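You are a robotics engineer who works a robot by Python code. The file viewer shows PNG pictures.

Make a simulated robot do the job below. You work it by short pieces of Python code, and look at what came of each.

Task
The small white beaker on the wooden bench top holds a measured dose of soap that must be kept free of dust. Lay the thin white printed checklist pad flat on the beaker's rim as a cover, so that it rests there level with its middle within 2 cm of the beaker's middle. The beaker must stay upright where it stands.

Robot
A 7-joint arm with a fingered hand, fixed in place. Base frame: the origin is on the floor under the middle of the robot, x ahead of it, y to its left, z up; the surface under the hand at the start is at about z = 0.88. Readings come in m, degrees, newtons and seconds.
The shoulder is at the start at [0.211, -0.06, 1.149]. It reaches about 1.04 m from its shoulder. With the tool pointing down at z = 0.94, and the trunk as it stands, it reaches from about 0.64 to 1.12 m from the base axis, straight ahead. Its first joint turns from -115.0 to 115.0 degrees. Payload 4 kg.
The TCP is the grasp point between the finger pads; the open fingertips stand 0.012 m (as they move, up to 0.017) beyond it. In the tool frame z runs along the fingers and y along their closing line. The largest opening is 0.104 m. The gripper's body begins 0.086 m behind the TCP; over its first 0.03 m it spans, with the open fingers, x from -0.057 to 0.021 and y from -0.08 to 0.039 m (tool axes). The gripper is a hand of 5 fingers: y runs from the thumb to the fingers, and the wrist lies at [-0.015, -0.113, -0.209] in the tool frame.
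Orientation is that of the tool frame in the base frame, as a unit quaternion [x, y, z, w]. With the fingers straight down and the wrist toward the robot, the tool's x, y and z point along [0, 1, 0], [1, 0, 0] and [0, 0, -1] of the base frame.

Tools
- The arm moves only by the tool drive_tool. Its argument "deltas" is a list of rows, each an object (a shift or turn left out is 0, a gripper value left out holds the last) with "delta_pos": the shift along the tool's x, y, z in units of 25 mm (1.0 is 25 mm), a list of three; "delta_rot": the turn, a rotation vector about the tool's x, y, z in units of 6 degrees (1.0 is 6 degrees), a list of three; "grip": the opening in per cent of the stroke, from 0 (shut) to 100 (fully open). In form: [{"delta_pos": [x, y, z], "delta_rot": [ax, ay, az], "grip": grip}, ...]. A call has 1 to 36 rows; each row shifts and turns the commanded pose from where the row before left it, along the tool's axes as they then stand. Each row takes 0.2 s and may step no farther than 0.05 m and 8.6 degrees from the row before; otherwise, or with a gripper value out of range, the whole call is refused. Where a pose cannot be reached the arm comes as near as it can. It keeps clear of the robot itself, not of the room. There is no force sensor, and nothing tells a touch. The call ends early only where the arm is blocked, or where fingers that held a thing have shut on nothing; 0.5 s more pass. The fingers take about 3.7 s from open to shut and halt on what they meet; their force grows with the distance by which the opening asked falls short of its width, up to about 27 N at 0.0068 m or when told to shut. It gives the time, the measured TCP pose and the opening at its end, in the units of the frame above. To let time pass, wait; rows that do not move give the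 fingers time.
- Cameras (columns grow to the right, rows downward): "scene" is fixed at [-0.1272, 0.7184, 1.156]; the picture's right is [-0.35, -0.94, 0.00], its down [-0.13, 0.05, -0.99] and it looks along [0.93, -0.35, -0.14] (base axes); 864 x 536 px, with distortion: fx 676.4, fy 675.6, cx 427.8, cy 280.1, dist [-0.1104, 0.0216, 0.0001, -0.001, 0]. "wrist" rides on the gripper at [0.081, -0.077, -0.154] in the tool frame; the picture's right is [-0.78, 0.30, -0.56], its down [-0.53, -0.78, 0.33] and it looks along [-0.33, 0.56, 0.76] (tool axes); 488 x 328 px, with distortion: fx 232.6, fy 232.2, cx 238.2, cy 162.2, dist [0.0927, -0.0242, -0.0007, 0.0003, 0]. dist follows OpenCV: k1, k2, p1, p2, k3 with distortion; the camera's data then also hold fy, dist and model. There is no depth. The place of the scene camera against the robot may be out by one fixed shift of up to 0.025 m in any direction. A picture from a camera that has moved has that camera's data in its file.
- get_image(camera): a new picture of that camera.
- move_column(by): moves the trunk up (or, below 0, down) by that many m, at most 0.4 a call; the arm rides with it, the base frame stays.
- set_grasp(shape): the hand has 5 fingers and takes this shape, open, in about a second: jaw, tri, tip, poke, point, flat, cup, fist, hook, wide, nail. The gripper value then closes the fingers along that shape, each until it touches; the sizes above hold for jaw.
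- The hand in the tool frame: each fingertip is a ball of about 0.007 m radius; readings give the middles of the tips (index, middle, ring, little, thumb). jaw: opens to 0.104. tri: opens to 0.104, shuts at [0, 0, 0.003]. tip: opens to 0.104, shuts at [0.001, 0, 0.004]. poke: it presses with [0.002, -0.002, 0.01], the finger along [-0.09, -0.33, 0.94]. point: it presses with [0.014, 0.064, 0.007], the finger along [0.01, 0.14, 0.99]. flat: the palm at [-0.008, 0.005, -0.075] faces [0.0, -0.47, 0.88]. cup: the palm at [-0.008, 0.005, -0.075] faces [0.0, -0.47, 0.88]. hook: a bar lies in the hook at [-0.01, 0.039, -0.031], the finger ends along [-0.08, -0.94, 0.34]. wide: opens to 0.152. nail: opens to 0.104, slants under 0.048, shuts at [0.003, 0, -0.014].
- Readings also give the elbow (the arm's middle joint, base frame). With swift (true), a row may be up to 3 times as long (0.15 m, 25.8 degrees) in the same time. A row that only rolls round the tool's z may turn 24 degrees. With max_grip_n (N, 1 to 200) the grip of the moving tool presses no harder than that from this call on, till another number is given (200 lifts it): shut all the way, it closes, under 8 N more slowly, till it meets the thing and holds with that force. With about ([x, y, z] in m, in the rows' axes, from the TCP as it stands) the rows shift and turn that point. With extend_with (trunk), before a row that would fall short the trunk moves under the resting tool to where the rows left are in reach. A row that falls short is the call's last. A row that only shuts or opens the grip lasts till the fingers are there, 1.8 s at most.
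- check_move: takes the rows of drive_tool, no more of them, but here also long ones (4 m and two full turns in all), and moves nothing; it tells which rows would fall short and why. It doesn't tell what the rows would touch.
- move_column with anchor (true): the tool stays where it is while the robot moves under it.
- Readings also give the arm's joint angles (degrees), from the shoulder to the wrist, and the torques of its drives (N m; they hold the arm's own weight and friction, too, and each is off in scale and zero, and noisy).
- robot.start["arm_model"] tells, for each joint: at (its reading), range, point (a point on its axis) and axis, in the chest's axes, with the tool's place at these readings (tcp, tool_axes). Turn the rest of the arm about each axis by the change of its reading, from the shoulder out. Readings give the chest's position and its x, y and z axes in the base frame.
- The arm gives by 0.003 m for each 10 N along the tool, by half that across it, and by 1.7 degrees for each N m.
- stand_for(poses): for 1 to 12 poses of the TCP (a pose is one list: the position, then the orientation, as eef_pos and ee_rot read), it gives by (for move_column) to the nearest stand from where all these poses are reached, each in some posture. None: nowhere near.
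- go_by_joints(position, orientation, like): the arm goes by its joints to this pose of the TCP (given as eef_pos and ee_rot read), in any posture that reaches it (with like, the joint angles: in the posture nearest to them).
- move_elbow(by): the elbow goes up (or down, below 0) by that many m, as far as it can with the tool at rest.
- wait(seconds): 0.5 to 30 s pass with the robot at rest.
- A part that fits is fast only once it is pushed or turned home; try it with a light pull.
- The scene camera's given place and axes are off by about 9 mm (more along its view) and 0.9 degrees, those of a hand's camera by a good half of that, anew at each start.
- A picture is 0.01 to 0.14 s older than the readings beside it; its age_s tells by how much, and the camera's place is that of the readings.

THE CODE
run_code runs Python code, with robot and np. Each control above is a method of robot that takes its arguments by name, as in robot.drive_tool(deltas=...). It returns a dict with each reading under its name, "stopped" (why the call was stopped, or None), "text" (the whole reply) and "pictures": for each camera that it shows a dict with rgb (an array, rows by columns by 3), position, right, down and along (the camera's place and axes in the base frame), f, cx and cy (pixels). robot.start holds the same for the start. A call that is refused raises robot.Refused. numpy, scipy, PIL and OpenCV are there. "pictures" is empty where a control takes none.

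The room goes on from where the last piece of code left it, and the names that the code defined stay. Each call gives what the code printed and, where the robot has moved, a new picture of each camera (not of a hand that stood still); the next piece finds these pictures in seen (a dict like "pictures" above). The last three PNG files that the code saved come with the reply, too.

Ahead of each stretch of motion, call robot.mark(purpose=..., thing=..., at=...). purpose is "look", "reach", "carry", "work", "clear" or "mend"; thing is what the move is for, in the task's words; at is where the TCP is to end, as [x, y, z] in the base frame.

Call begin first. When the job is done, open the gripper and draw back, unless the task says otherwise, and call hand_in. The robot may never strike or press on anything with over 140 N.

Request:
begin()

```text
The code runs in /workdir/runs/start0.
time_s: 0.0
eef_pos: [0.7259, 0.1248, 1.1318]
ee_rot: [0.707, 0.707, -0.001, -0.001]
grip_width: 0.1037
shape: jaw
fingertips: [[0.0062, 0.0576, 0.0026], [-0.011, 0.0584, 0.0036], [-0.0284, 0.058, -0.0004], [-0.0426, 0.0569, -0.0191], [0.0006, -0.0588, 0.0018]]
joint angles: [-61.0, 15.3, -44.0, 119.1, -7.8, 15.0, 28.3]
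joint torques: [-1.71, -13.38, -1.21, -10.04, 0.07, -0.89, -0.06]
elbow: [0.3016, 0.0495, 1.5531]
trunk travel left (down, up): [-0.684, 0.226]
chest position: [0.2108, -0.0003, 1.1495]
chest axes: [[1.0, 0.0, -0.0008], [0.0, 1.0, -0.0001], [0.0008, 0.0001, 1.0]]
at 0 s; pictures: scene, wrist
```

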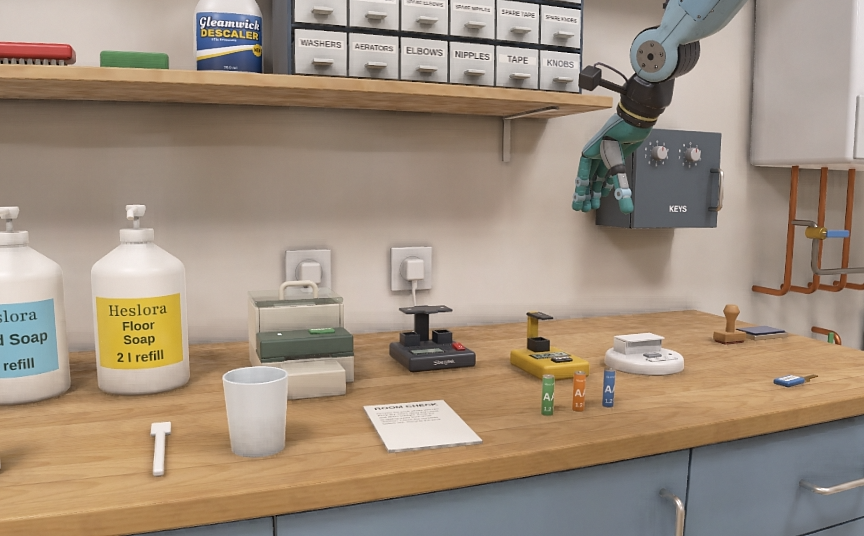

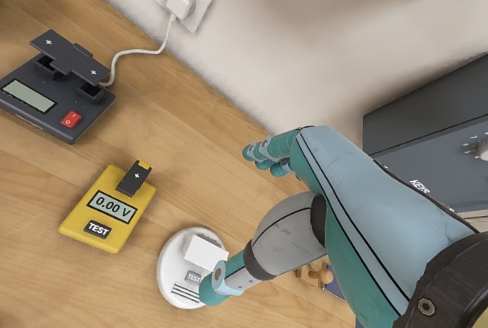

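```python
import cv2, json
from PIL import Image
s=robot.start
print(s.keys())
for k,v in s.items():
    if k not in('pictures',): print(k, v)
for c,p in s['pictures'].items():
    print(c,{k:v for k,v in p.items() if k!='rgb'})
im=s['pictures']['scene']['rgb']
Image.fromarray(im[340:500,200:520]).resize((1280,640),Image.LANCZOS).save('a.png')
Image.fromarray(im[385:465,350:500]).resize((1200,640),Image.LANCZOS).save('b.png')
Image.fromarray(im).resize((1728,1072),Image.LANCZOS).save('c.png')
```

```text
dict_keys(['stopped', 'text', 'time_s', 'eef_pos', 'ee_rot', 'grip_width', 'shape', 'fingertips', 'joint angles', 'joint torques', 'elbow', 'trunk travel left (down, up)', 'chest position', 'chest axes', 'pictures', 'arm_model'])
stopped None
text time_s: 0.0
eef_pos: [0.7259, 0.1248, 1.1318]
ee_rot: [0.707, 0.707, -0.001, -0.001]
grip_width: 0.1037
shape: jaw
fingertips: [[0.0062, 0.0576, 0.0026], [-0.011, 0.0584, 0.0036], [-0.0284, 0.058, -0.0004], [-0.0426, 0.0569, -0.0191], [0.0006, -0.0588, 0.0018]]
joint angles: [-61.0, 15.3, -44.0, 119.1, -7.8, 15.0, 28.3]
joint torques: [-1.71, -13.38, -1.21, -10.04, 0.07, -0.89, -0.06]
elbow: [0.3016, 0.0495, 1.5531]
trunk travel left (down, up): [-0.684, 0.226]
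chest position: [0.2108, -0.0003, 1.1495]
chest axes: [[1.0, 0.0, -0.0008], [0.0, 1.0, -0.0001], [0.0008, 0.0001, 1.0]]
time_s 0.0
eef_pos [0.7259, 0.1248, 1.1318]
ee_rot [0.707, 0.707, -0.001, -0.001]
grip_width 0.1037
shape jaw
fingertips [[0.0062, 0.0576, 0.0026], [-0.011, 0.0584, 0.0036], [-0.0284, 0.058, -0.0004], [-0.0426, 0.0569, -0.0191], [0.0006, -0.0588, 0.0018]]
joint angles [-61.0, 15.3, -44.0, 119.1, -7.8, 15.0, 28.3]
joint torques [-1.71, -13.38, -1.21, -10.04, 0.07, -0.89, -0.06]
elbow [0.3016, 0.0495, 1.5531]
trunk travel left (down, up) [-0.684, 0.226]
chest position [0.2108, -0.0003, 1.1495]
chest axes [[1.0, 0.0, -0.0008], [0.0, 1.0, -0.0001], [0.0008, 0.0001, 1.0]]
arm_model {'at': [-60.98, 15.34, -44.0, 119.09, -7.82, 14.96, 28.29], 'range': [[-112.0, 112.0], [-18.0, 155.0], [-147.0, 147.0], [2.0, 147.0], [-164.0, 164.0], [-115.0, 115.0], [-172.0, 172.0]], 'point': [[-0.0008, -0.0601, -0.0995], [-0.0009, -0.0602, 0.0005], [0.0153, -0.0307, 0.1232], [0.091, 0.0487, 0.4019], [0.2057, 0.0768, 0.3556], [0.4008, 0.1084, 0.1934], [0.4429, 0.1084, 0.1375]], 'axis': [[0.0008, 0.0001, -1.0], [-0.8744, 0.4851, -0.0006], [0.1276, 0.2312, 0.9645], [-0.3039, 0.9348, -0.1839], [0.763, 0.1232, -0.6345], [-0.3787, 0.8807, -0.2844], [0.602, 0.001, -0.7985]], 'slides': [False, False, False, False, False, False, False], 'tcp': [0.5143, 0.1236, -0.0158], 'tool_axes': [[-0.0003, 1.0, 0.0011], [1.0, 0.0003, 0.0002], [0.0002, 0.0011, -1.0]]}
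scene {'position': array([-0.1272,  0.7184,  1.156 ]), 'right': array([-0.3495, -0.9369,  0.    ]), 'down': array([-0.1344,  0.0501, -0.9897]), 'along': array([ 0.9273, -0.3459, -0.1435]), 'f': 676.4, 'cx': 427.8, 'cy': 280.1, 'fy': 675.6, 'dist': array([-1.104e-01,  2.160e-02,  1.000e-04, -1.000e-03,  0.000e+00]), 'model': 'radial', 'age_s': 0.122}
wrist {'position': array([0.6492, 0.2046, 1.2851]), 'right': array([ 0.2965, -0.7767,  0.5558]), 'down': array([-0.7769, -0.5347, -0.3325]), 'along': array([ 0.5554, -0.3332, -0.7619]), 'f': 232.6, 'cx': 238.2, 'cy': 162.2, 'fy': 232.2, 'dist': array([ 0.0927, -0.0242, -0.0007,  0.0003,  0.    ]), 'model': 'radial', 'age_s': 0.04}
at 0 s; pictures: a.png, b.png, c.png
```

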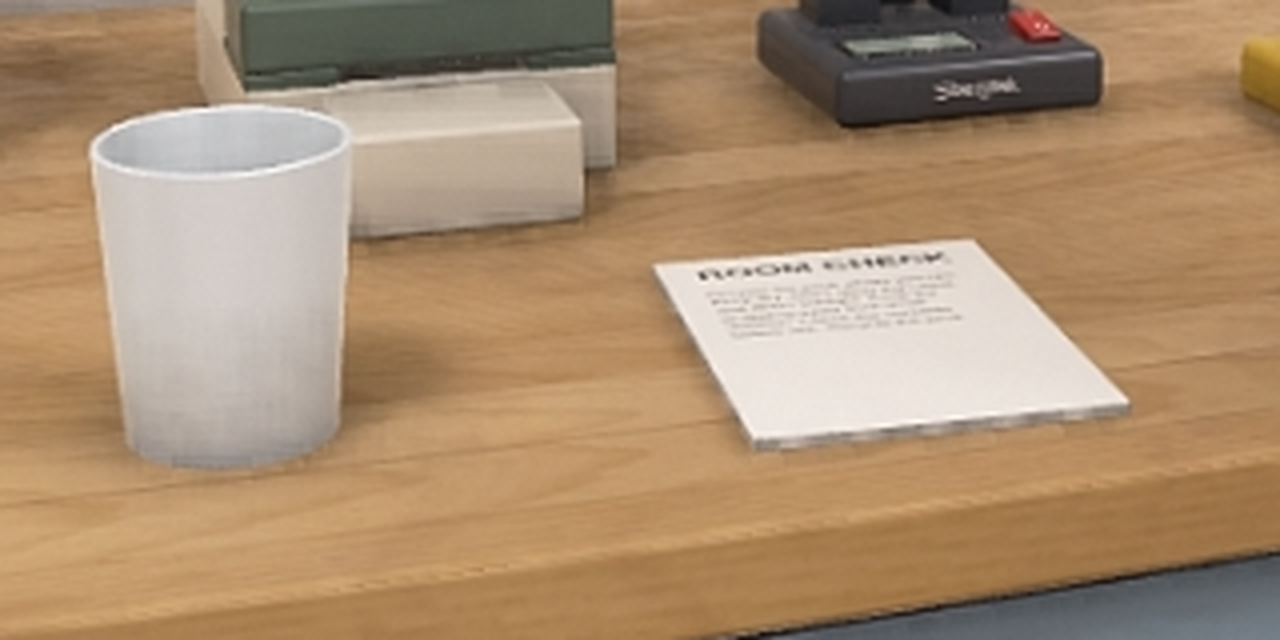

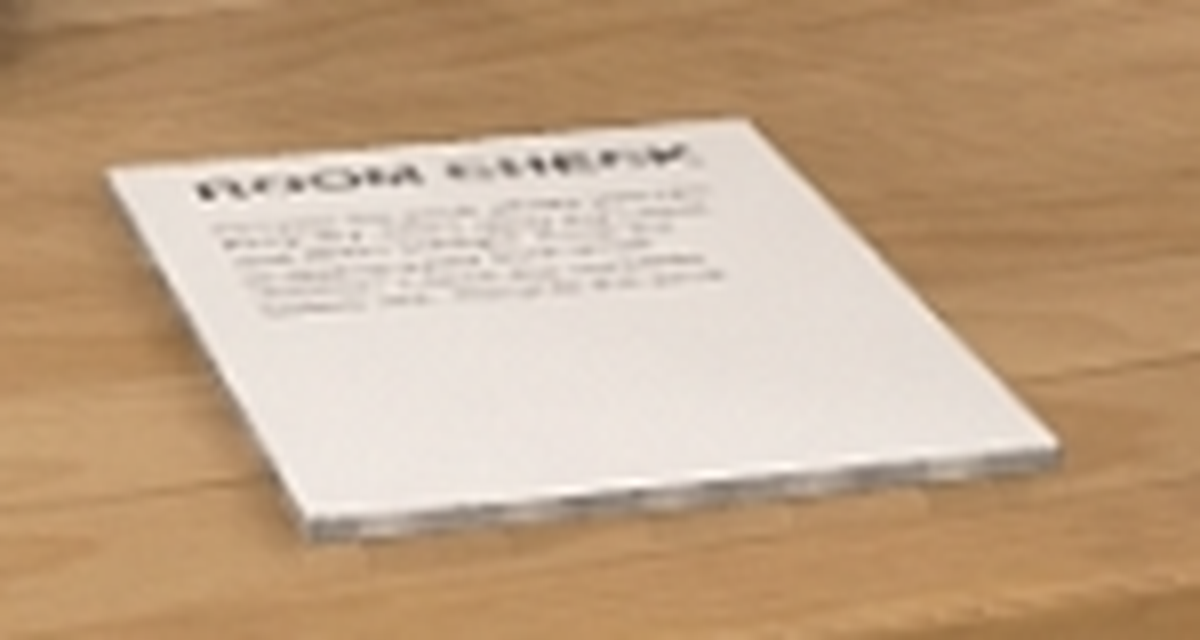

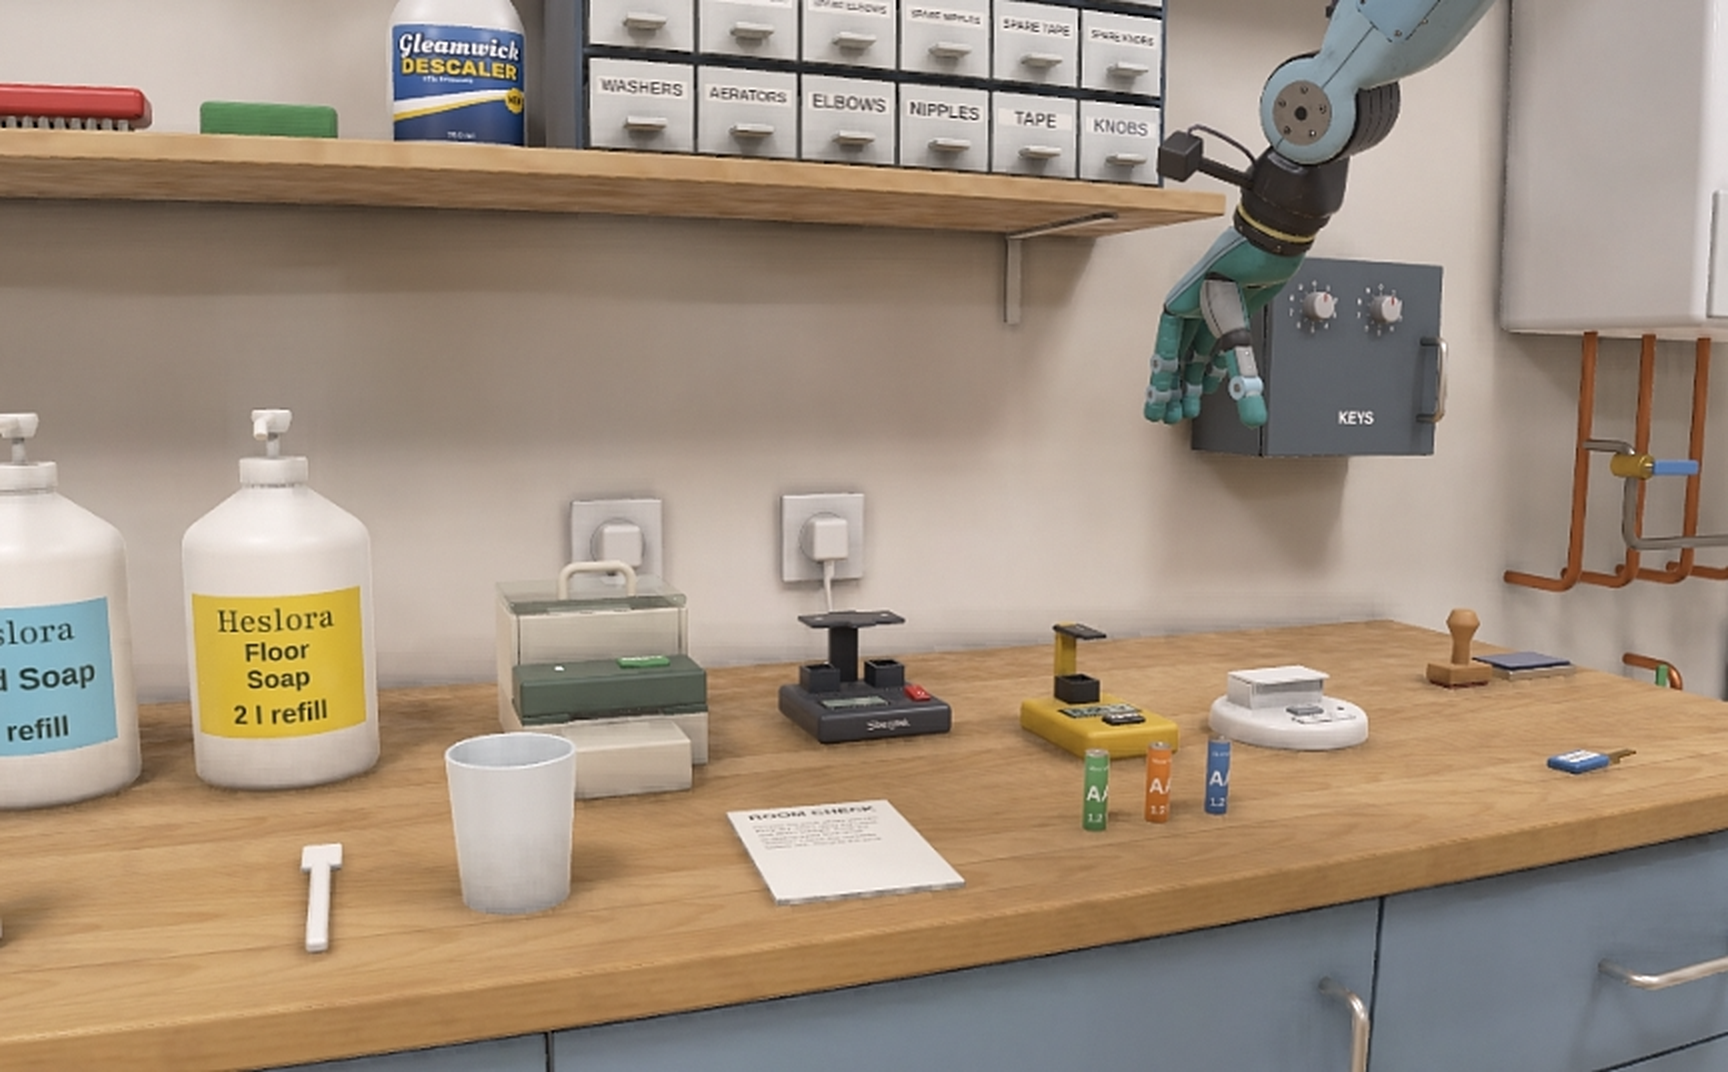

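```python
from scipy.spatial.transform import Rotation as Rot
def Kd(p): return np.array([[p['f'],0,p['cx']],[0,p['fy'],p['cy']],[0,0,1]]), np.array(p['dist'])
def ray(p,uv):
    K,d=Kd(p)
    n=cv2.undistortPointsIter(np.array([[uv]],float),K,d,None,None,(3,100,1e-9))[0,0]
    r=n[0]*p['right']+n[1]*p['down']+p['along']
    return r/np.linalg.norm(r)
def onz(p,uv,z):
    r=ray(p,uv); return p['position']+r*(z-p['position'][2])/r[2]
def proj(p,X):
    K,d=Kd(p)
    X=np.atleast_2d(X)-p['position']
    c=np.c_[X@p['right'],X@p['down'],X@p['along']]
    return cv2.projectPoints(c,np.zeros(3),np.zeros(3),K,d)[0][:,0]
def crop(im,x0,y0,x1,y1,sc,name,pts=None,grid=None):
    a=np.array(Image.fromarray(im[y0:y1,x0:x1]).resize(((x1-x0)*sc,(y1-y0)*sc),Image.BICUBIC))
    if grid:
        for x in range((x0//grid+1)*grid,x1,grid):
            X=int((x-x0+.5)*sc); cv2.line(a,(X,0),(X,10),(255,0,0),1); cv2.putText(a,str(x),(X+2,20),0,0.4,(255,0,0))
        for y in range((y0//grid+1)*grid,y1,grid):
            Y=int((y-y0+.5)*sc); cv2.line(a,(0,Y),(10,Y),(255,0,0),1); cv2.putText(a,str(y),(12,Y+4),0,0.4,(255,0,0))
    if pts is not None:
        for q in pts:
            cv2.circle(a,(int((q[0]-x0+.5)*sc),int((q[1]-y0+.5)*sc)),3,(255,0,0),-1)
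    Image.fromarray(a).save(name)
S0=s['pictures']['scene']; W0=s['pictures']['wrist']
np.set_printoptions(precision=4,suppress=True)
padpx=[(350+x/8-.5,385+y/8-.5) for x,y in [(105,168),(750,118),(1060,443),(308,520)]]
P=np.array([onz(S0,q,0.884) for q in padpx]);print(P)
print([np.linalg.norm(P[i]-P[(i+1)%4]) for i in range(4)])
for q in [(0,519),(200+0/4,340+632/4),(200+640/4,340+552/4),(200+1280/4,340+455/4),(864,391)]: print('edge',onz(S0,q,.88))
for q in [(200+125/4,340+432/4),(200+341/4,340+425/4),(200+235/4,340+468/4)]: print('beaker base',onz(S0,q,.88))
R=Rot.from_quat(s['ee_rot']).as_matrix()
tips=np.array(s['fingertips'])@R.T+s['eef_pos']
crop(S0['rgb'],550,100,680,230,8,'a.png',proj(S0,tips),10)
crop(W0['rgb'],0,0,488,328,3,'b.png',proj(W0,tips),20)
crop(S0['rgb'],370,290,700,430,5,'c.png',None,20)
```

```text
[[0.6489 0.5145 0.884 ]
 [0.6372 0.4124 0.884 ]
 [0.4947 0.4246 0.884 ]
 [0.5047 0.5264 0.884 ]]
[np.float64(0.10282305774832771), np.float64(0.14296080534866823), np.float64(0.10227033387953907), np.float64(0.14470489412733514)]
edge [0.4691 0.8794 0.88  ]
edge [0.4616 0.7146 0.88  ]
edge [0.4564 0.569  0.88  ]
edge [0.4549 0.3999 0.88  ]
edge [ 0.4577 -0.1363  0.88  ]
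beaker base [0.572  0.6785 0.88  ]
beaker base [0.5587 0.6236 0.88  ]
beaker base [0.5386 0.6537 0.88  ]
at 0 s; pictures: a.png, b.png, c.png
```

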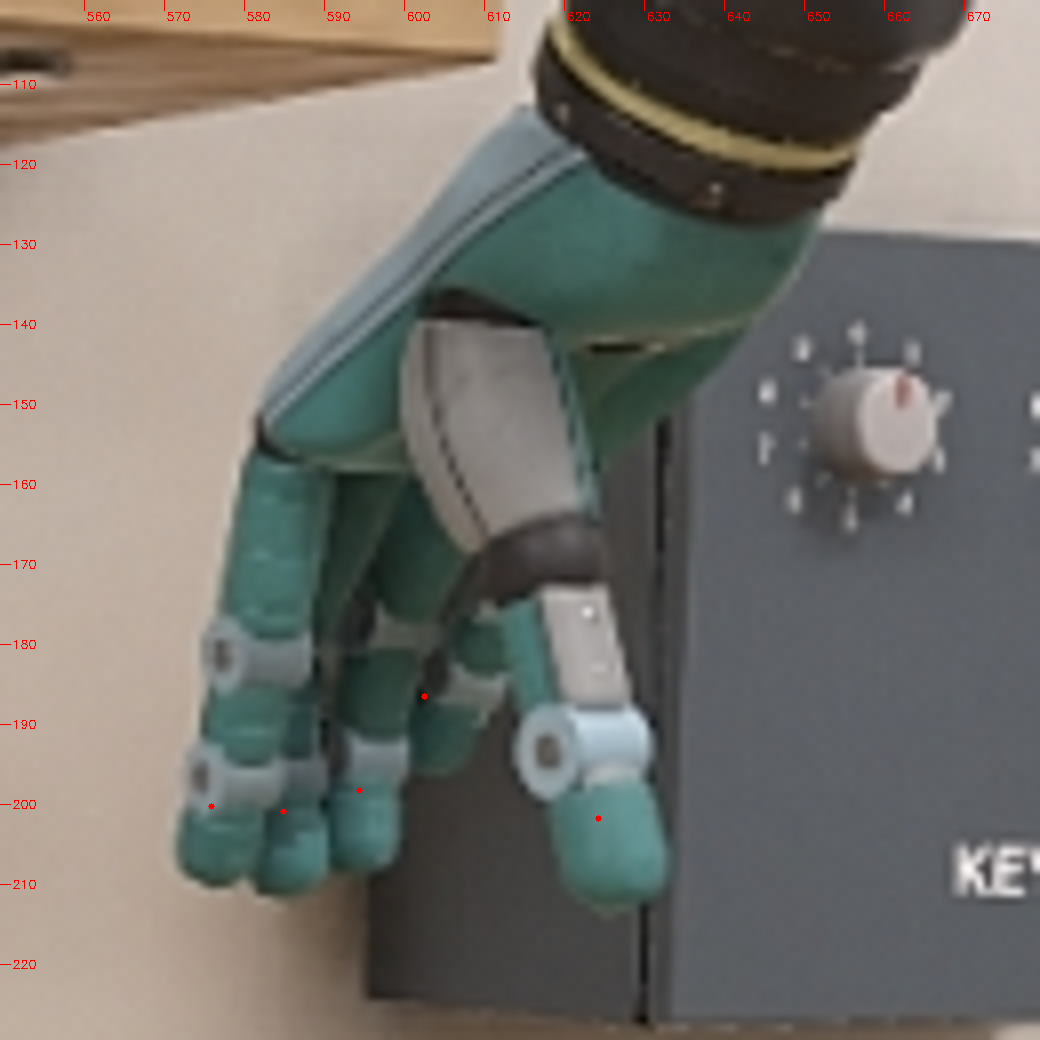

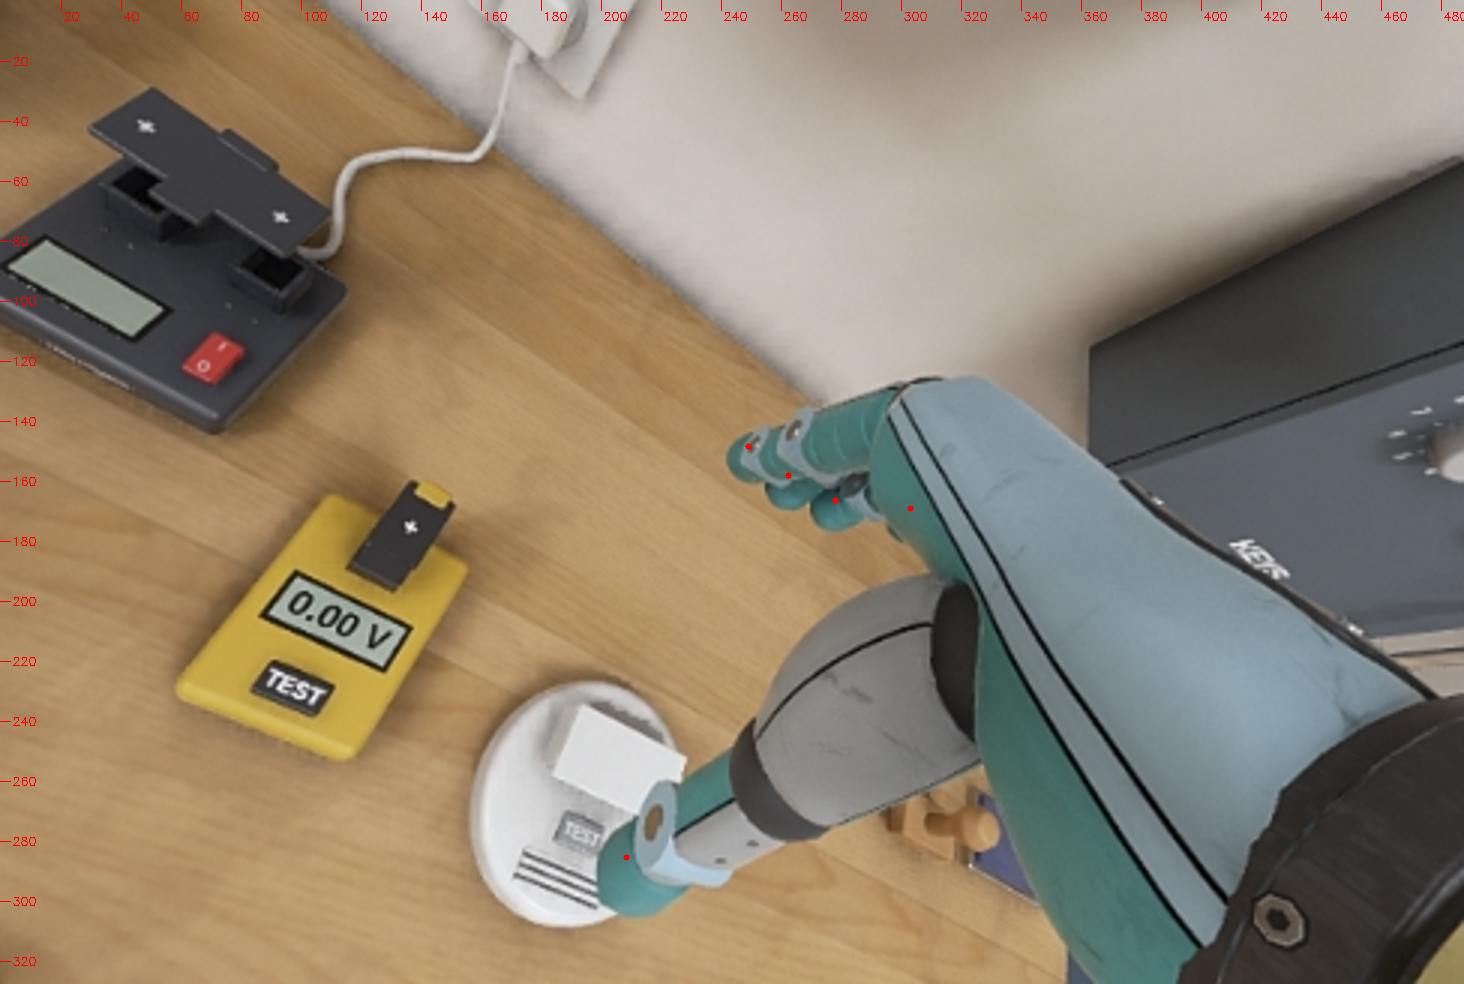

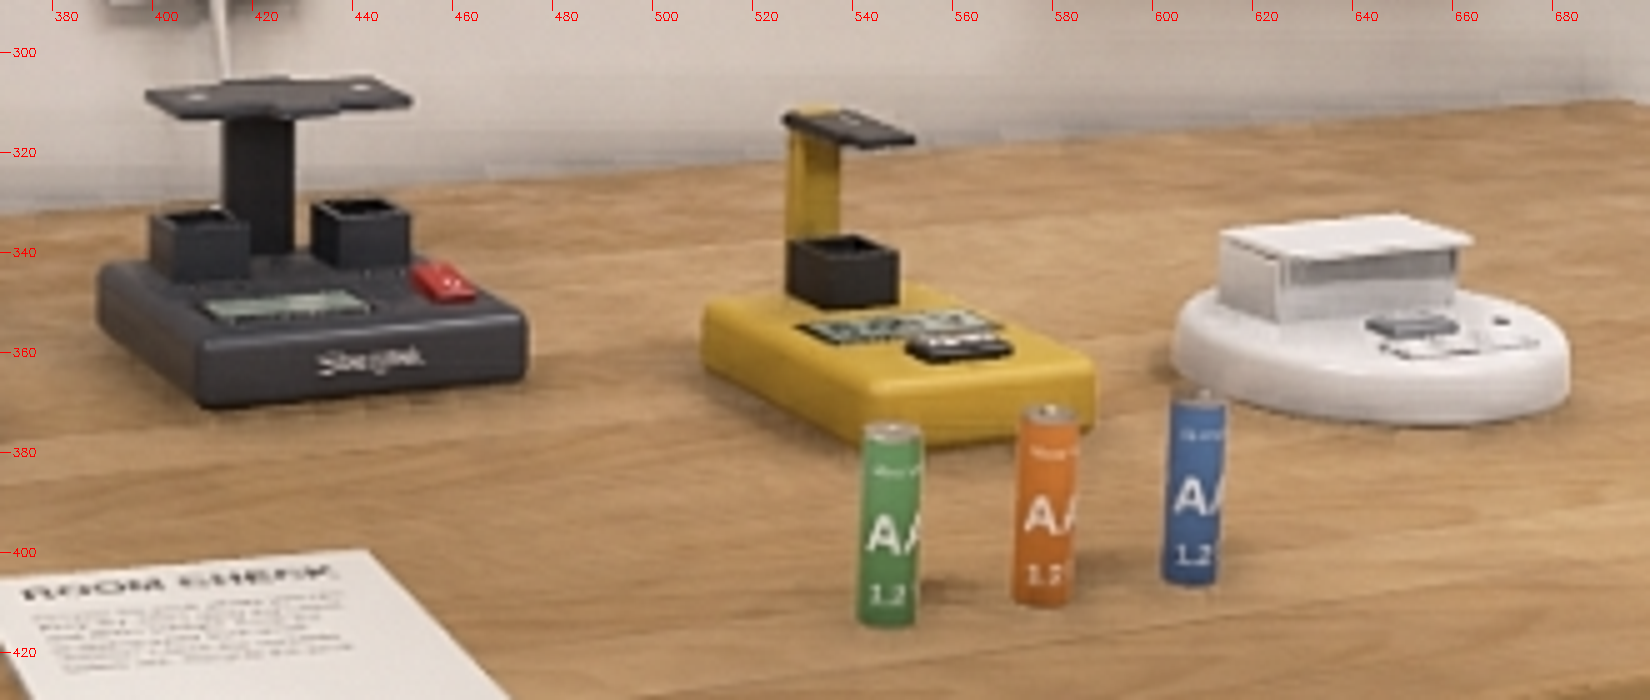

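```python
from scipy.optimize import least_squares
am=s['arm_model']
q0=np.array(am['at']); PT=np.array(am['point']); AX=np.array(am['axis']); RNG=np.array(am['range'])
chest=np.array(s['chest position']); CA=np.array(s['chest axes']).T
def fk(q,chest=chest,full=False):
    Rm=np.eye(3); t=np.zeros(3); pts=[]; axs=[]
    for i in range(7):
        pts.append(Rm@PT[i]+t); axs.append(Rm@AX[i])
        Ri=Rot.from_rotvec(AX[i]/np.linalg.norm(AX[i])*np.radians(q[i]-q0[i])).as_matrix()
        t=t+Rm@(PT[i]-Ri@PT[i]); Rm=Rm@Ri
    p=CA@(Rm@np.array(am['tcp'])+t)+chest; Rr=CA@Rm@np.array(am['tool_axes']).T
    if full: return p,Rr,np.array(pts)@CA.T+chest,np.array(axs)@CA.T
    return p,Rr
def ik(p,Rt,qi,w=2e-4):
    def f(q):
        a,b=fk(q); return np.r_[(a-p)*5,Rot.from_matrix(b@Rt.T).as_rotvec(),w*(q-qi)]
    r=least_squares(f,np.clip(qi,RNG[:,0]+.1,RNG[:,1]-.1),bounds=(RNG[:,0],RNG[:,1])); return r.x,np.linalg.norm(r.fun[:6])
def palm_up(yaw,pitch,roll=0):
    # tool z along yaw, pitched down by pitch; thumb above, fingers below
    B=np.array([[0,-1,0],[0,0,-1],[1,0,0]],float).T
    return Rot.from_euler('ZYX',[yaw,pitch,roll],degrees=True).as_matrix()@B
print(fk(q0))
for sg in(-1,1):
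  qi=q0.copy(); qi[6]=sg*150
  for nm,p,Rt in [('hover',[.5,.47,1.02],palm_up(-5,45)),('slide',[.56,.47,.91],palm_up(-5,45)),('slide end',[.47,.47,.91],palm_up(-5,45)),('pre',[.38,.47,.885],palm_up(-5,0)),('grasp',[.42,.47,.885],palm_up(-5,0)),('place',[.51,.64,.975],palm_up(10,0))]:
    qi,e=ik(np.array(p),Rt,qi); print(sg,nm,qi.round(0),round(e,4),fk(qi,full=True)[2][3])

# bundle adjustment
def c3(x,y): return (x/3-.5,y/3-.5)
def c5(x,y): return (370+x/5-.5,290+y/5-.5)
def c8(x,y): return (550+x/8-.5,100+y/8-.5)
views={'S':dict(p=S0,kind='s'),'W0':dict(p=W0,kind='w',R=R,t=np.array(s['eef_pos']))}
obs=[] # view, name, uv, sigma
for n,w,sc in [('plusL',(146,126),(197,97)),('plusR',(281,217),(360,88)),('plusT',(411,527),(850,121)),('test',(293,688),(957,341)),('red',(214,358),(443,280)),('lidFL',(581,703),(1221,233)),('lidNL',(552,768),(1287,257)),('lidFR',(686,757),(1402,215)),('stest',(580,832),(1412,320)),('plFL',(153,88),(146,92)),('plNL',(89,127),(178,111)),('plFR',(331,211),(372,77)),('plNR',(283,256),(412,97)),('dFL',(44,241),(203,301)),('dNL',(6,267),(218,320)),('dNR',(134,336),(374,310)),('dFR',(165,311),(353,292))]:
    obs+= [('W0',n,c3(*w),.7),('S',n,c5(*sc),.7)]
fixed=[] # view, X, uv, sigma
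for i,q in enumerate([(217,848),(289,860),(364,836),(440,738),(612,862)]): fixed.append(('S',tips[i],c8(*q),1.2))
for i,q in [(0,(748,460)),(1,(790,488)),(2,(835,506)),(4,(640,878))]: fixed.append(('W0',tips[i],c3(*q),2))
def corr(v,x):
    p=dict(v['p'])
    if v['kind']=='s': dR=Rot.from_rotvec(x[3:6]).as_matrix(); dt=x[0:3]
    else: dR=Rot.from_rotvec(v['R']@x[9:12]).as_matrix(); dt=v['R']@x[6:9]
    p['position']=p['position']+dt
    for k in('right','down','along'): p[k]=dR@p[k]
    return p
def tri(lst):
    A=np.zeros((3,3));b=np.zeros(3)
    for p,uv in lst:
        r=ray(p,uv);M=np.eye(3)-np.outer(r,r);A+=M;b+=M@p['position']
    return np.linalg.solve(A,b)
def BA(extra=None,e0=[]):
    names=sorted({o[1] for o in obs})
    X0=np.array([tri([(views[o[0]]['p'],o[2]) for o in obs if o[1]==n]) for n in names])
    N=len(names)
    def f(x):
        C={k:corr(v,x) for k,v in views.items()}; X=dict(zip(names,x[12:12+3*N].reshape(-1,3)))
        r=[x[0:3]/.015,x[3:6]/np.radians(.6),x[6:9]/.004,x[9:12]/np.radians(.4)]
        for v,n,uv,sg in obs: r.append((proj(C[v],X[n])[0]-uv)/sg)
        for v,Xf,uv,sg in fixed: r.append((proj(C[v],Xf)[0]-uv)/sg)
        if extra: r.append(extra(C,X,x[12+3*N:]))
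        return np.concatenate(r)
    r=least_squares(f,np.r_[np.zeros(12),X0.ravel(),e0],loss='soft_l1',f_scale=2,x_scale=.01)
    cov=np.linalg.inv(r.jac.T@r.jac)
    return r.x,dict(zip(names,r.x[12:12+3*N].reshape(-1,3))),r.x[12+3*N:],np.sqrt(np.diag(cov)),r
x,X,e,sd,r=BA()
print(x[:12],sd[:12],np.sqrt(np.mean(r.fun**2)))
for k,v in X.items(): print(k,v)
SC=corr(views['S'],x)
for z in(.874,.879,.884,.889):
    P=np.array([onz(SC,q,z) for q in padpx]);print(z,P.mean(0),np.array([np.linalg.norm(P[i]-P[(i+1)%4]) for i in range(4)]))
for q in [(0,519),(200+0/4,340+632/4),(200+640/4,340+552/4),(200+1280/4,340+455/4),(864,391)]: print('edge',onz(SC,q,.88))
```

```text
(array([0.7251, 0.1233, 1.1333]), array([[-0.0003,  1.    , -0.0006],
       [ 1.    ,  0.0003,  0.001 ],
       [ 0.001 , -0.0006, -1.    ]]))
-1 hover [ -85.   39.  -25.   94.   11.   47. -117.] 0.0002 [0.2505 0.2333 1.4557]
-1 slide [ -77.   51.  -21.   91.   14.   38. -123.] 0.0 [0.3049 0.2795 1.3884]
-1 slide end [ -86.   48.  -22.   98.   15.   35. -116.] 0.0001 [0.2473 0.2766 1.4076]
-1 pre [-112.   63.  -25.   98.  -44.   44.  -39.] 0.0007 [0.078  0.3114 1.3102]
-1 grasp [-109.   63.  -27.   99.  -46.   41.  -40.] 0.0 [0.0971 0.3188 1.3076]
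-1 place [-95.  63. -23.  74. -49.  42. -66.] 0.0002 [0.1891 0.3336 1.3104]
1 hover [-112.   86. -101.  107.   91.   93.  172.] 0.3822 [0.088  0.3462 1.1836]
1 slide [-104.   72.  -70.  105.   90.   58.  172.] 0.3087 [0.147  0.3437 1.2688]
1 slide end [-110.   59.  -58.  115.   90.   41.  172.] 0.3384 [0.1157 0.3048 1.3477]
1 pre [-112.   63.  -25.   98.  135.  -44.  141.] 0.0005 [0.0786 0.3115 1.3107]
1 grasp [-109.   63.  -26.   99.  133.  -41.  140.] 0.0 [0.098  0.3189 1.3081]
1 place [-95.  63. -23.  74. 130. -42. 114.] 0.0002 [0.1897 0.3335 1.3107]
[ 0.0186 -0.0124  0.0011 -0.0033 -0.0051  0.0018  0.0038  0.0014 -0.003
 -0.0022  0.0016  0.0044] [0.0102 0.0093 0.0077 0.0068 0.0072 0.0067 0.0018 0.0016 0.002  0.0063
 0.006  0.006 ] 0.3832972152854882
dFL [0.8294 0.386  0.9138]
dFR [0.8293 0.3382 0.9129]
dNL [0.8113 0.3871 0.912 ]
dNR [0.8113 0.3388 0.9116]
lidFL [0.748  0.0792 0.9275]
lidFR [0.7478 0.0093 0.9277]
lidNL [0.7142 0.0795 0.9271]
plFL [0.8928 0.383  0.9665]
plFR [0.8922 0.3067 0.967 ]
plNL [0.8583 0.3836 0.9663]
plNR [0.8566 0.307  0.9664]
plusL [0.8732 0.3727 0.9677]
plusR [0.8732 0.3181 0.9672]
plusT [0.7725 0.1991 0.9669]
red [0.82   0.3113 0.916 ]
stest [0.6962 0.0452 0.9085]
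test [0.7039 0.2007 0.9149]
0.874 [0.6324 0.443  0.874 ] [0.1091 0.1535 0.1082 0.1552]
0.879 [0.6193 0.4476 0.879 ] [0.1072 0.1508 0.1063 0.1524]
0.884 [0.6063 0.4523 0.884 ] [0.1053 0.1481 0.1044 0.1497]
0.889 [0.5932 0.4569 0.889 ] [0.1033 0.1453 0.1025 0.147 ]
edge [0.4967 0.8693 0.88  ]
edge [0.4905 0.7023 0.88  ]
edge [0.4865 0.5542 0.88  ]
edge [0.4864 0.3817 0.88  ]
edge [ 0.4942 -0.1704  0.88  ]
at 0 s; pictures: none, as the robot has not moved
```

```python
from scipy.spatial.transform import Slerp
cmd=dict(p=np.array(s['eef_pos']),R=R.copy(),g=100.)
def prof(n,a=.25):
    t=(np.arange(n)+.5)/n; v=np.minimum(1,np.minimum(t,1-t)/a); v=np.sin(v*np.pi/2); return np.cumsum(v)/v.sum()
def rows_for(poses):
    p,Rm=cmd['p'],cmd['R']; rows=[]
    for pp,RR,g in poses:
        d={'delta_pos':(Rm.T@(pp-p)/.025).tolist(),'delta_rot':(np.degrees(Rot.from_matrix(Rm.T@RR).as_rotvec())/6).tolist()}
        if g is not None: d['grip']=float(g)
        rows.append(d); p,Rm=pp,RR
    return rows
def bez(ctrl,u):
    c=[np.array(a,float) for a in ctrl]
    while len(c)>1: c=[(1-u)*a+u*b for a,b in zip(c,c[1:])]
    return c[0]
def path(p1,R1,n,g=None,via=[],a=.25):
    sl=Slerp([0,1],Rot.from_matrix([cmd['R'],R1]))
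    return [(bez([cmd['p']]+list(via)+[p1],u),sl(min(u,1)).as_matrix(),None if g is None else cmd['g']+(g-cmd['g'])*min(u,1)) for u in prof(n,a)]
def show(r):
    Rm=Rot.from_quat(r['ee_rot']).as_matrix()
    print('stopped',r['stopped'],'t',r['time_s'],'pos',r['eef_pos'],'err mm',(np.array(r['eef_pos'])-cmd['p'])*1000,'rot err',np.degrees(Rot.from_matrix(Rm@cmd['R'].T).as_rotvec()))
    print(' w',r['grip_width'],'tips',r['fingertips']); print(' q',r['joint angles'],'tau',r['joint torques'],'chest',r['chest position'])
    print(' tips base',(np.array(r['fingertips'])@Rm.T+r['eef_pos']).round(4).tolist())
def run(poses,**kw):
    global last
    r=robot.drive_tool(deltas=rows_for(poses),**kw)
    cmd['p'],cmd['R']=poses[-1][0],poses[-1][1]
    for q in poses:
        if q[2] is not None: cmd['g']=q[2]
    last=r; show(r); return r
Rs=palm_up(-4.5,45)
hover=np.array([0.612,0.449,1.01])
ps=path(hover,Rs,28,g=45,via=[[0.63,0.42,1.12]],a=.2)
qi=q0.copy()
for pp,RR,g in ps[::3]+[ps[-1]]:
    qi,e=ik(pp,RR,qi); print(pp,qi.round(0),round(e,4),'cam',pp+RR@[.081,-.077,-.154],'wrist',pp+RR@[-.015,-.113,-.209])
print(robot.check_move(deltas=rows_for(ps))['text'])
# shelf front edge estimate
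for uv in [(612,97),(300,76),(0,64)]:
    rr=ray(SC,uv); print([ (SC['position']+rr*(xx-SC['position'][0])/rr[0]).round(3) for xx in (.8,.85,.9)])
print('wall',onz(SC,(480,325),.88),onz(SC,(700,310),.88))
```

```text
[0.7248 0.1282 1.1317] [-61.  16. -43. 119.  -8.  15.  28.] 0.0 cam [0.6469 0.209  1.2853] wrist [0.6127 0.1128 1.3411]
[0.7102 0.1728 1.1291] [-61.  16. -38. 117. -10.  16.  20.] 0.0001 cam [0.6154 0.2481 1.2759] wrist [0.6029 0.1522 1.3406]
[0.6894 0.236  1.1227] [-58.  17. -27. 114. -11.  18.   6.] 0.0002 cam [0.5717 0.2945 1.2603] wrist [0.5915 0.2103 1.3381]
[0.6707 0.2919 1.1131] [-54.  20. -15. 110. -10.  21. -12.] 0.0002 cam [0.5373 0.3252 1.2446] wrist [0.5835 0.2652 1.333 ]
[0.6544 0.3395 1.1004] [-50.  23.  -5. 105. -11.  26. -29.] 0.0001 cam [0.5151 0.3431 1.23  ] wrist [0.5774 0.3162 1.3245]
[0.6405 0.3787 1.0846] [-47.  28.   3.  99. -12.  32. -46.] 0.0001 cam [0.5061 0.3525 1.2167] wrist [0.5719 0.3627 1.312 ]
[0.6291 0.4095 1.0657] [-46.  32.  10.  95. -15.  38. -63.] 0.0001 cam [0.5095 0.3577 1.2043] wrist [0.5658 0.4038 1.2952]
[0.6201 0.432  1.0438] [-45.  37.  15.  91. -19.  44. -79.] 0.0001 cam [0.5231 0.3626 1.1921] wrist [0.5581 0.4378 1.2736]
[0.614  0.4454 1.0207] [-45.  41.  18.  88. -24.  49. -94.] 0.0001 cam [0.5422 0.3689 1.1794] wrist [0.5496 0.4617 1.2493]
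[0.612 0.449 1.01 ] [ -45.   43.   19.   88.  -26.   51. -100.] 0.0 cam [0.5514 0.3725 1.1733] wrist [0.5455 0.4693 1.2377]
[0.612 0.449 1.01 ] [ -45.   43.   19.   88.  -26.   51. -100.] 0.0 cam [0.5514 0.3725 1.1733] wrist [0.5455 0.4693 1.2377]
every row is in reach
fingertips at the last pose, as now bent (base frame): [[0.573, 0.445, 0.968], [0.574, 0.462, 0.966], [0.573, 0.479, 0.969], [0.562, 0.495, 0.984], [0.655, 0.444, 1.051]]
[array([0.8  , 0.06 , 1.299]), array([0.85 , 0.024, 1.307]), array([ 0.9  , -0.012,  1.315])]
[array([0.8  , 0.548, 1.302]), array([0.85, 0.54, 1.31]), array([0.9  , 0.531, 1.318])]
[array([0.8  , 0.906, 1.305]), array([0.85 , 0.917, 1.313]), array([0.9  , 0.928, 1.322])]
wall [1.1078 0.142  0.88  ] [ 1.0805 -0.4029  0.88  ]
at 0 s; pictures: scene, wrist
```

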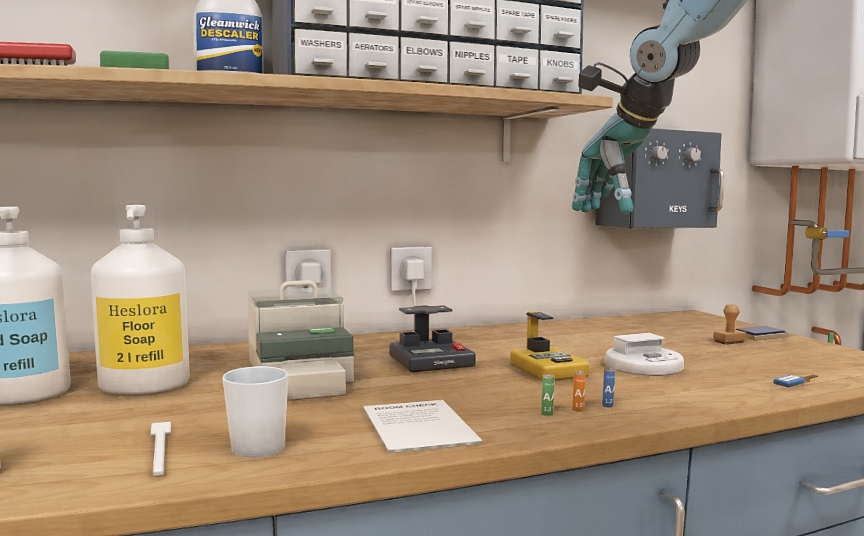

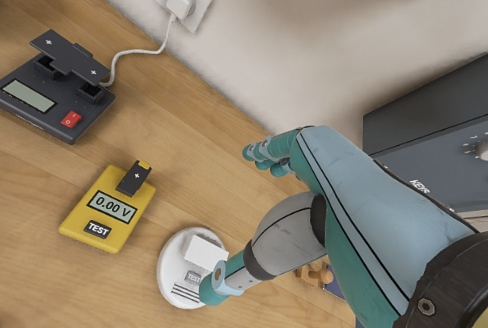

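```python
hover=np.array([0.612,0.449,0.99])
ps=path(hover,Rs,28,g=45,via=[[0.62,0.43,1.12]],a=.2)
robot.mark(purpose='reach',thing='checklist pad',at=hover.tolist())
r1=run(ps)
```

```text
stopped None t 6.8 pos [0.6112, 0.4491, 0.9904] err mm [-0.8  0.1  0.4] rot err [-0.054  -0.0317  0.1781]
 w 0.0478 tips [[0.0059, 0.0316, 0.0042], [-0.0111, 0.0301, 0.0044], [-0.027, 0.0309, -0.0006], [-0.0424, 0.0325, -0.0129], [-0.001, -0.0323, 0.0026]]
 q [-44.5, 43.8, 20.2, 88.9, -28.6, 48.9, -97.8] tau [-0.84, -25.68, 3.07, -8.67, -0.03, -0.17, -0.12] chest [0.2116, 0.0014, 1.1486]
 tips base [[0.5914, 0.4447, 0.9651], [0.5939, 0.4615, 0.966], [0.591, 0.4777, 0.9689], [0.5824, 0.4938, 0.9765], [0.6359, 0.4483, 1.0114]]
at 7 s; pictures: scene, wrist
```

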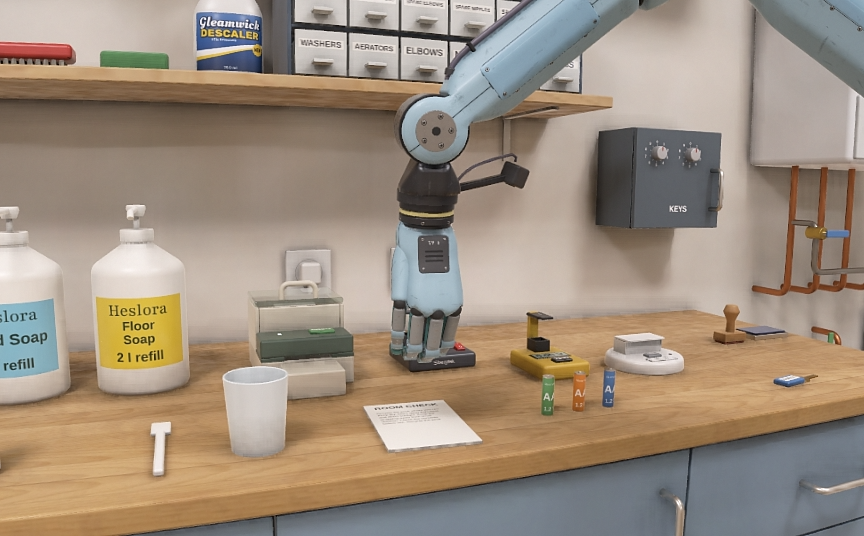

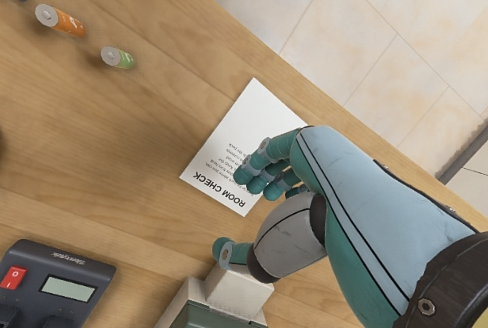

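```python
def addview(name,r,pics):
    views['W'+name]=dict(p=pics['wrist'],kind='w',R=Rot.from_quat(r['ee_rot']).as_matrix(),t=np.array(r['eef_pos']))
    views['S'+name]=dict(p=pics['scene'],kind='s')
    return np.array(r['fingertips'])@views['W'+name]['R'].T+r['eef_pos']
tips1=addview('1',r1,seen)
W1=corr(views['W1'],x)
P=np.array([onz(SC,q,.884) for q in padpx])
crop(W1['rgb'],160,60,340,290,6,'a.png',np.r_[proj(W1,tips1),proj(W1,P)],10)
crop(W1['rgb'],0,0,488,328,3,'b.png',proj(W1,np.array([X[k] for k in('dFL','dFR','dNL','dNR','red')])),20)
crop(seen['scene']['rgb'],370,280,490,380,9,'c.png',proj(SC,tips1),10)
```

```text
at 7 s; pictures: a.png, b.png, c.png
```

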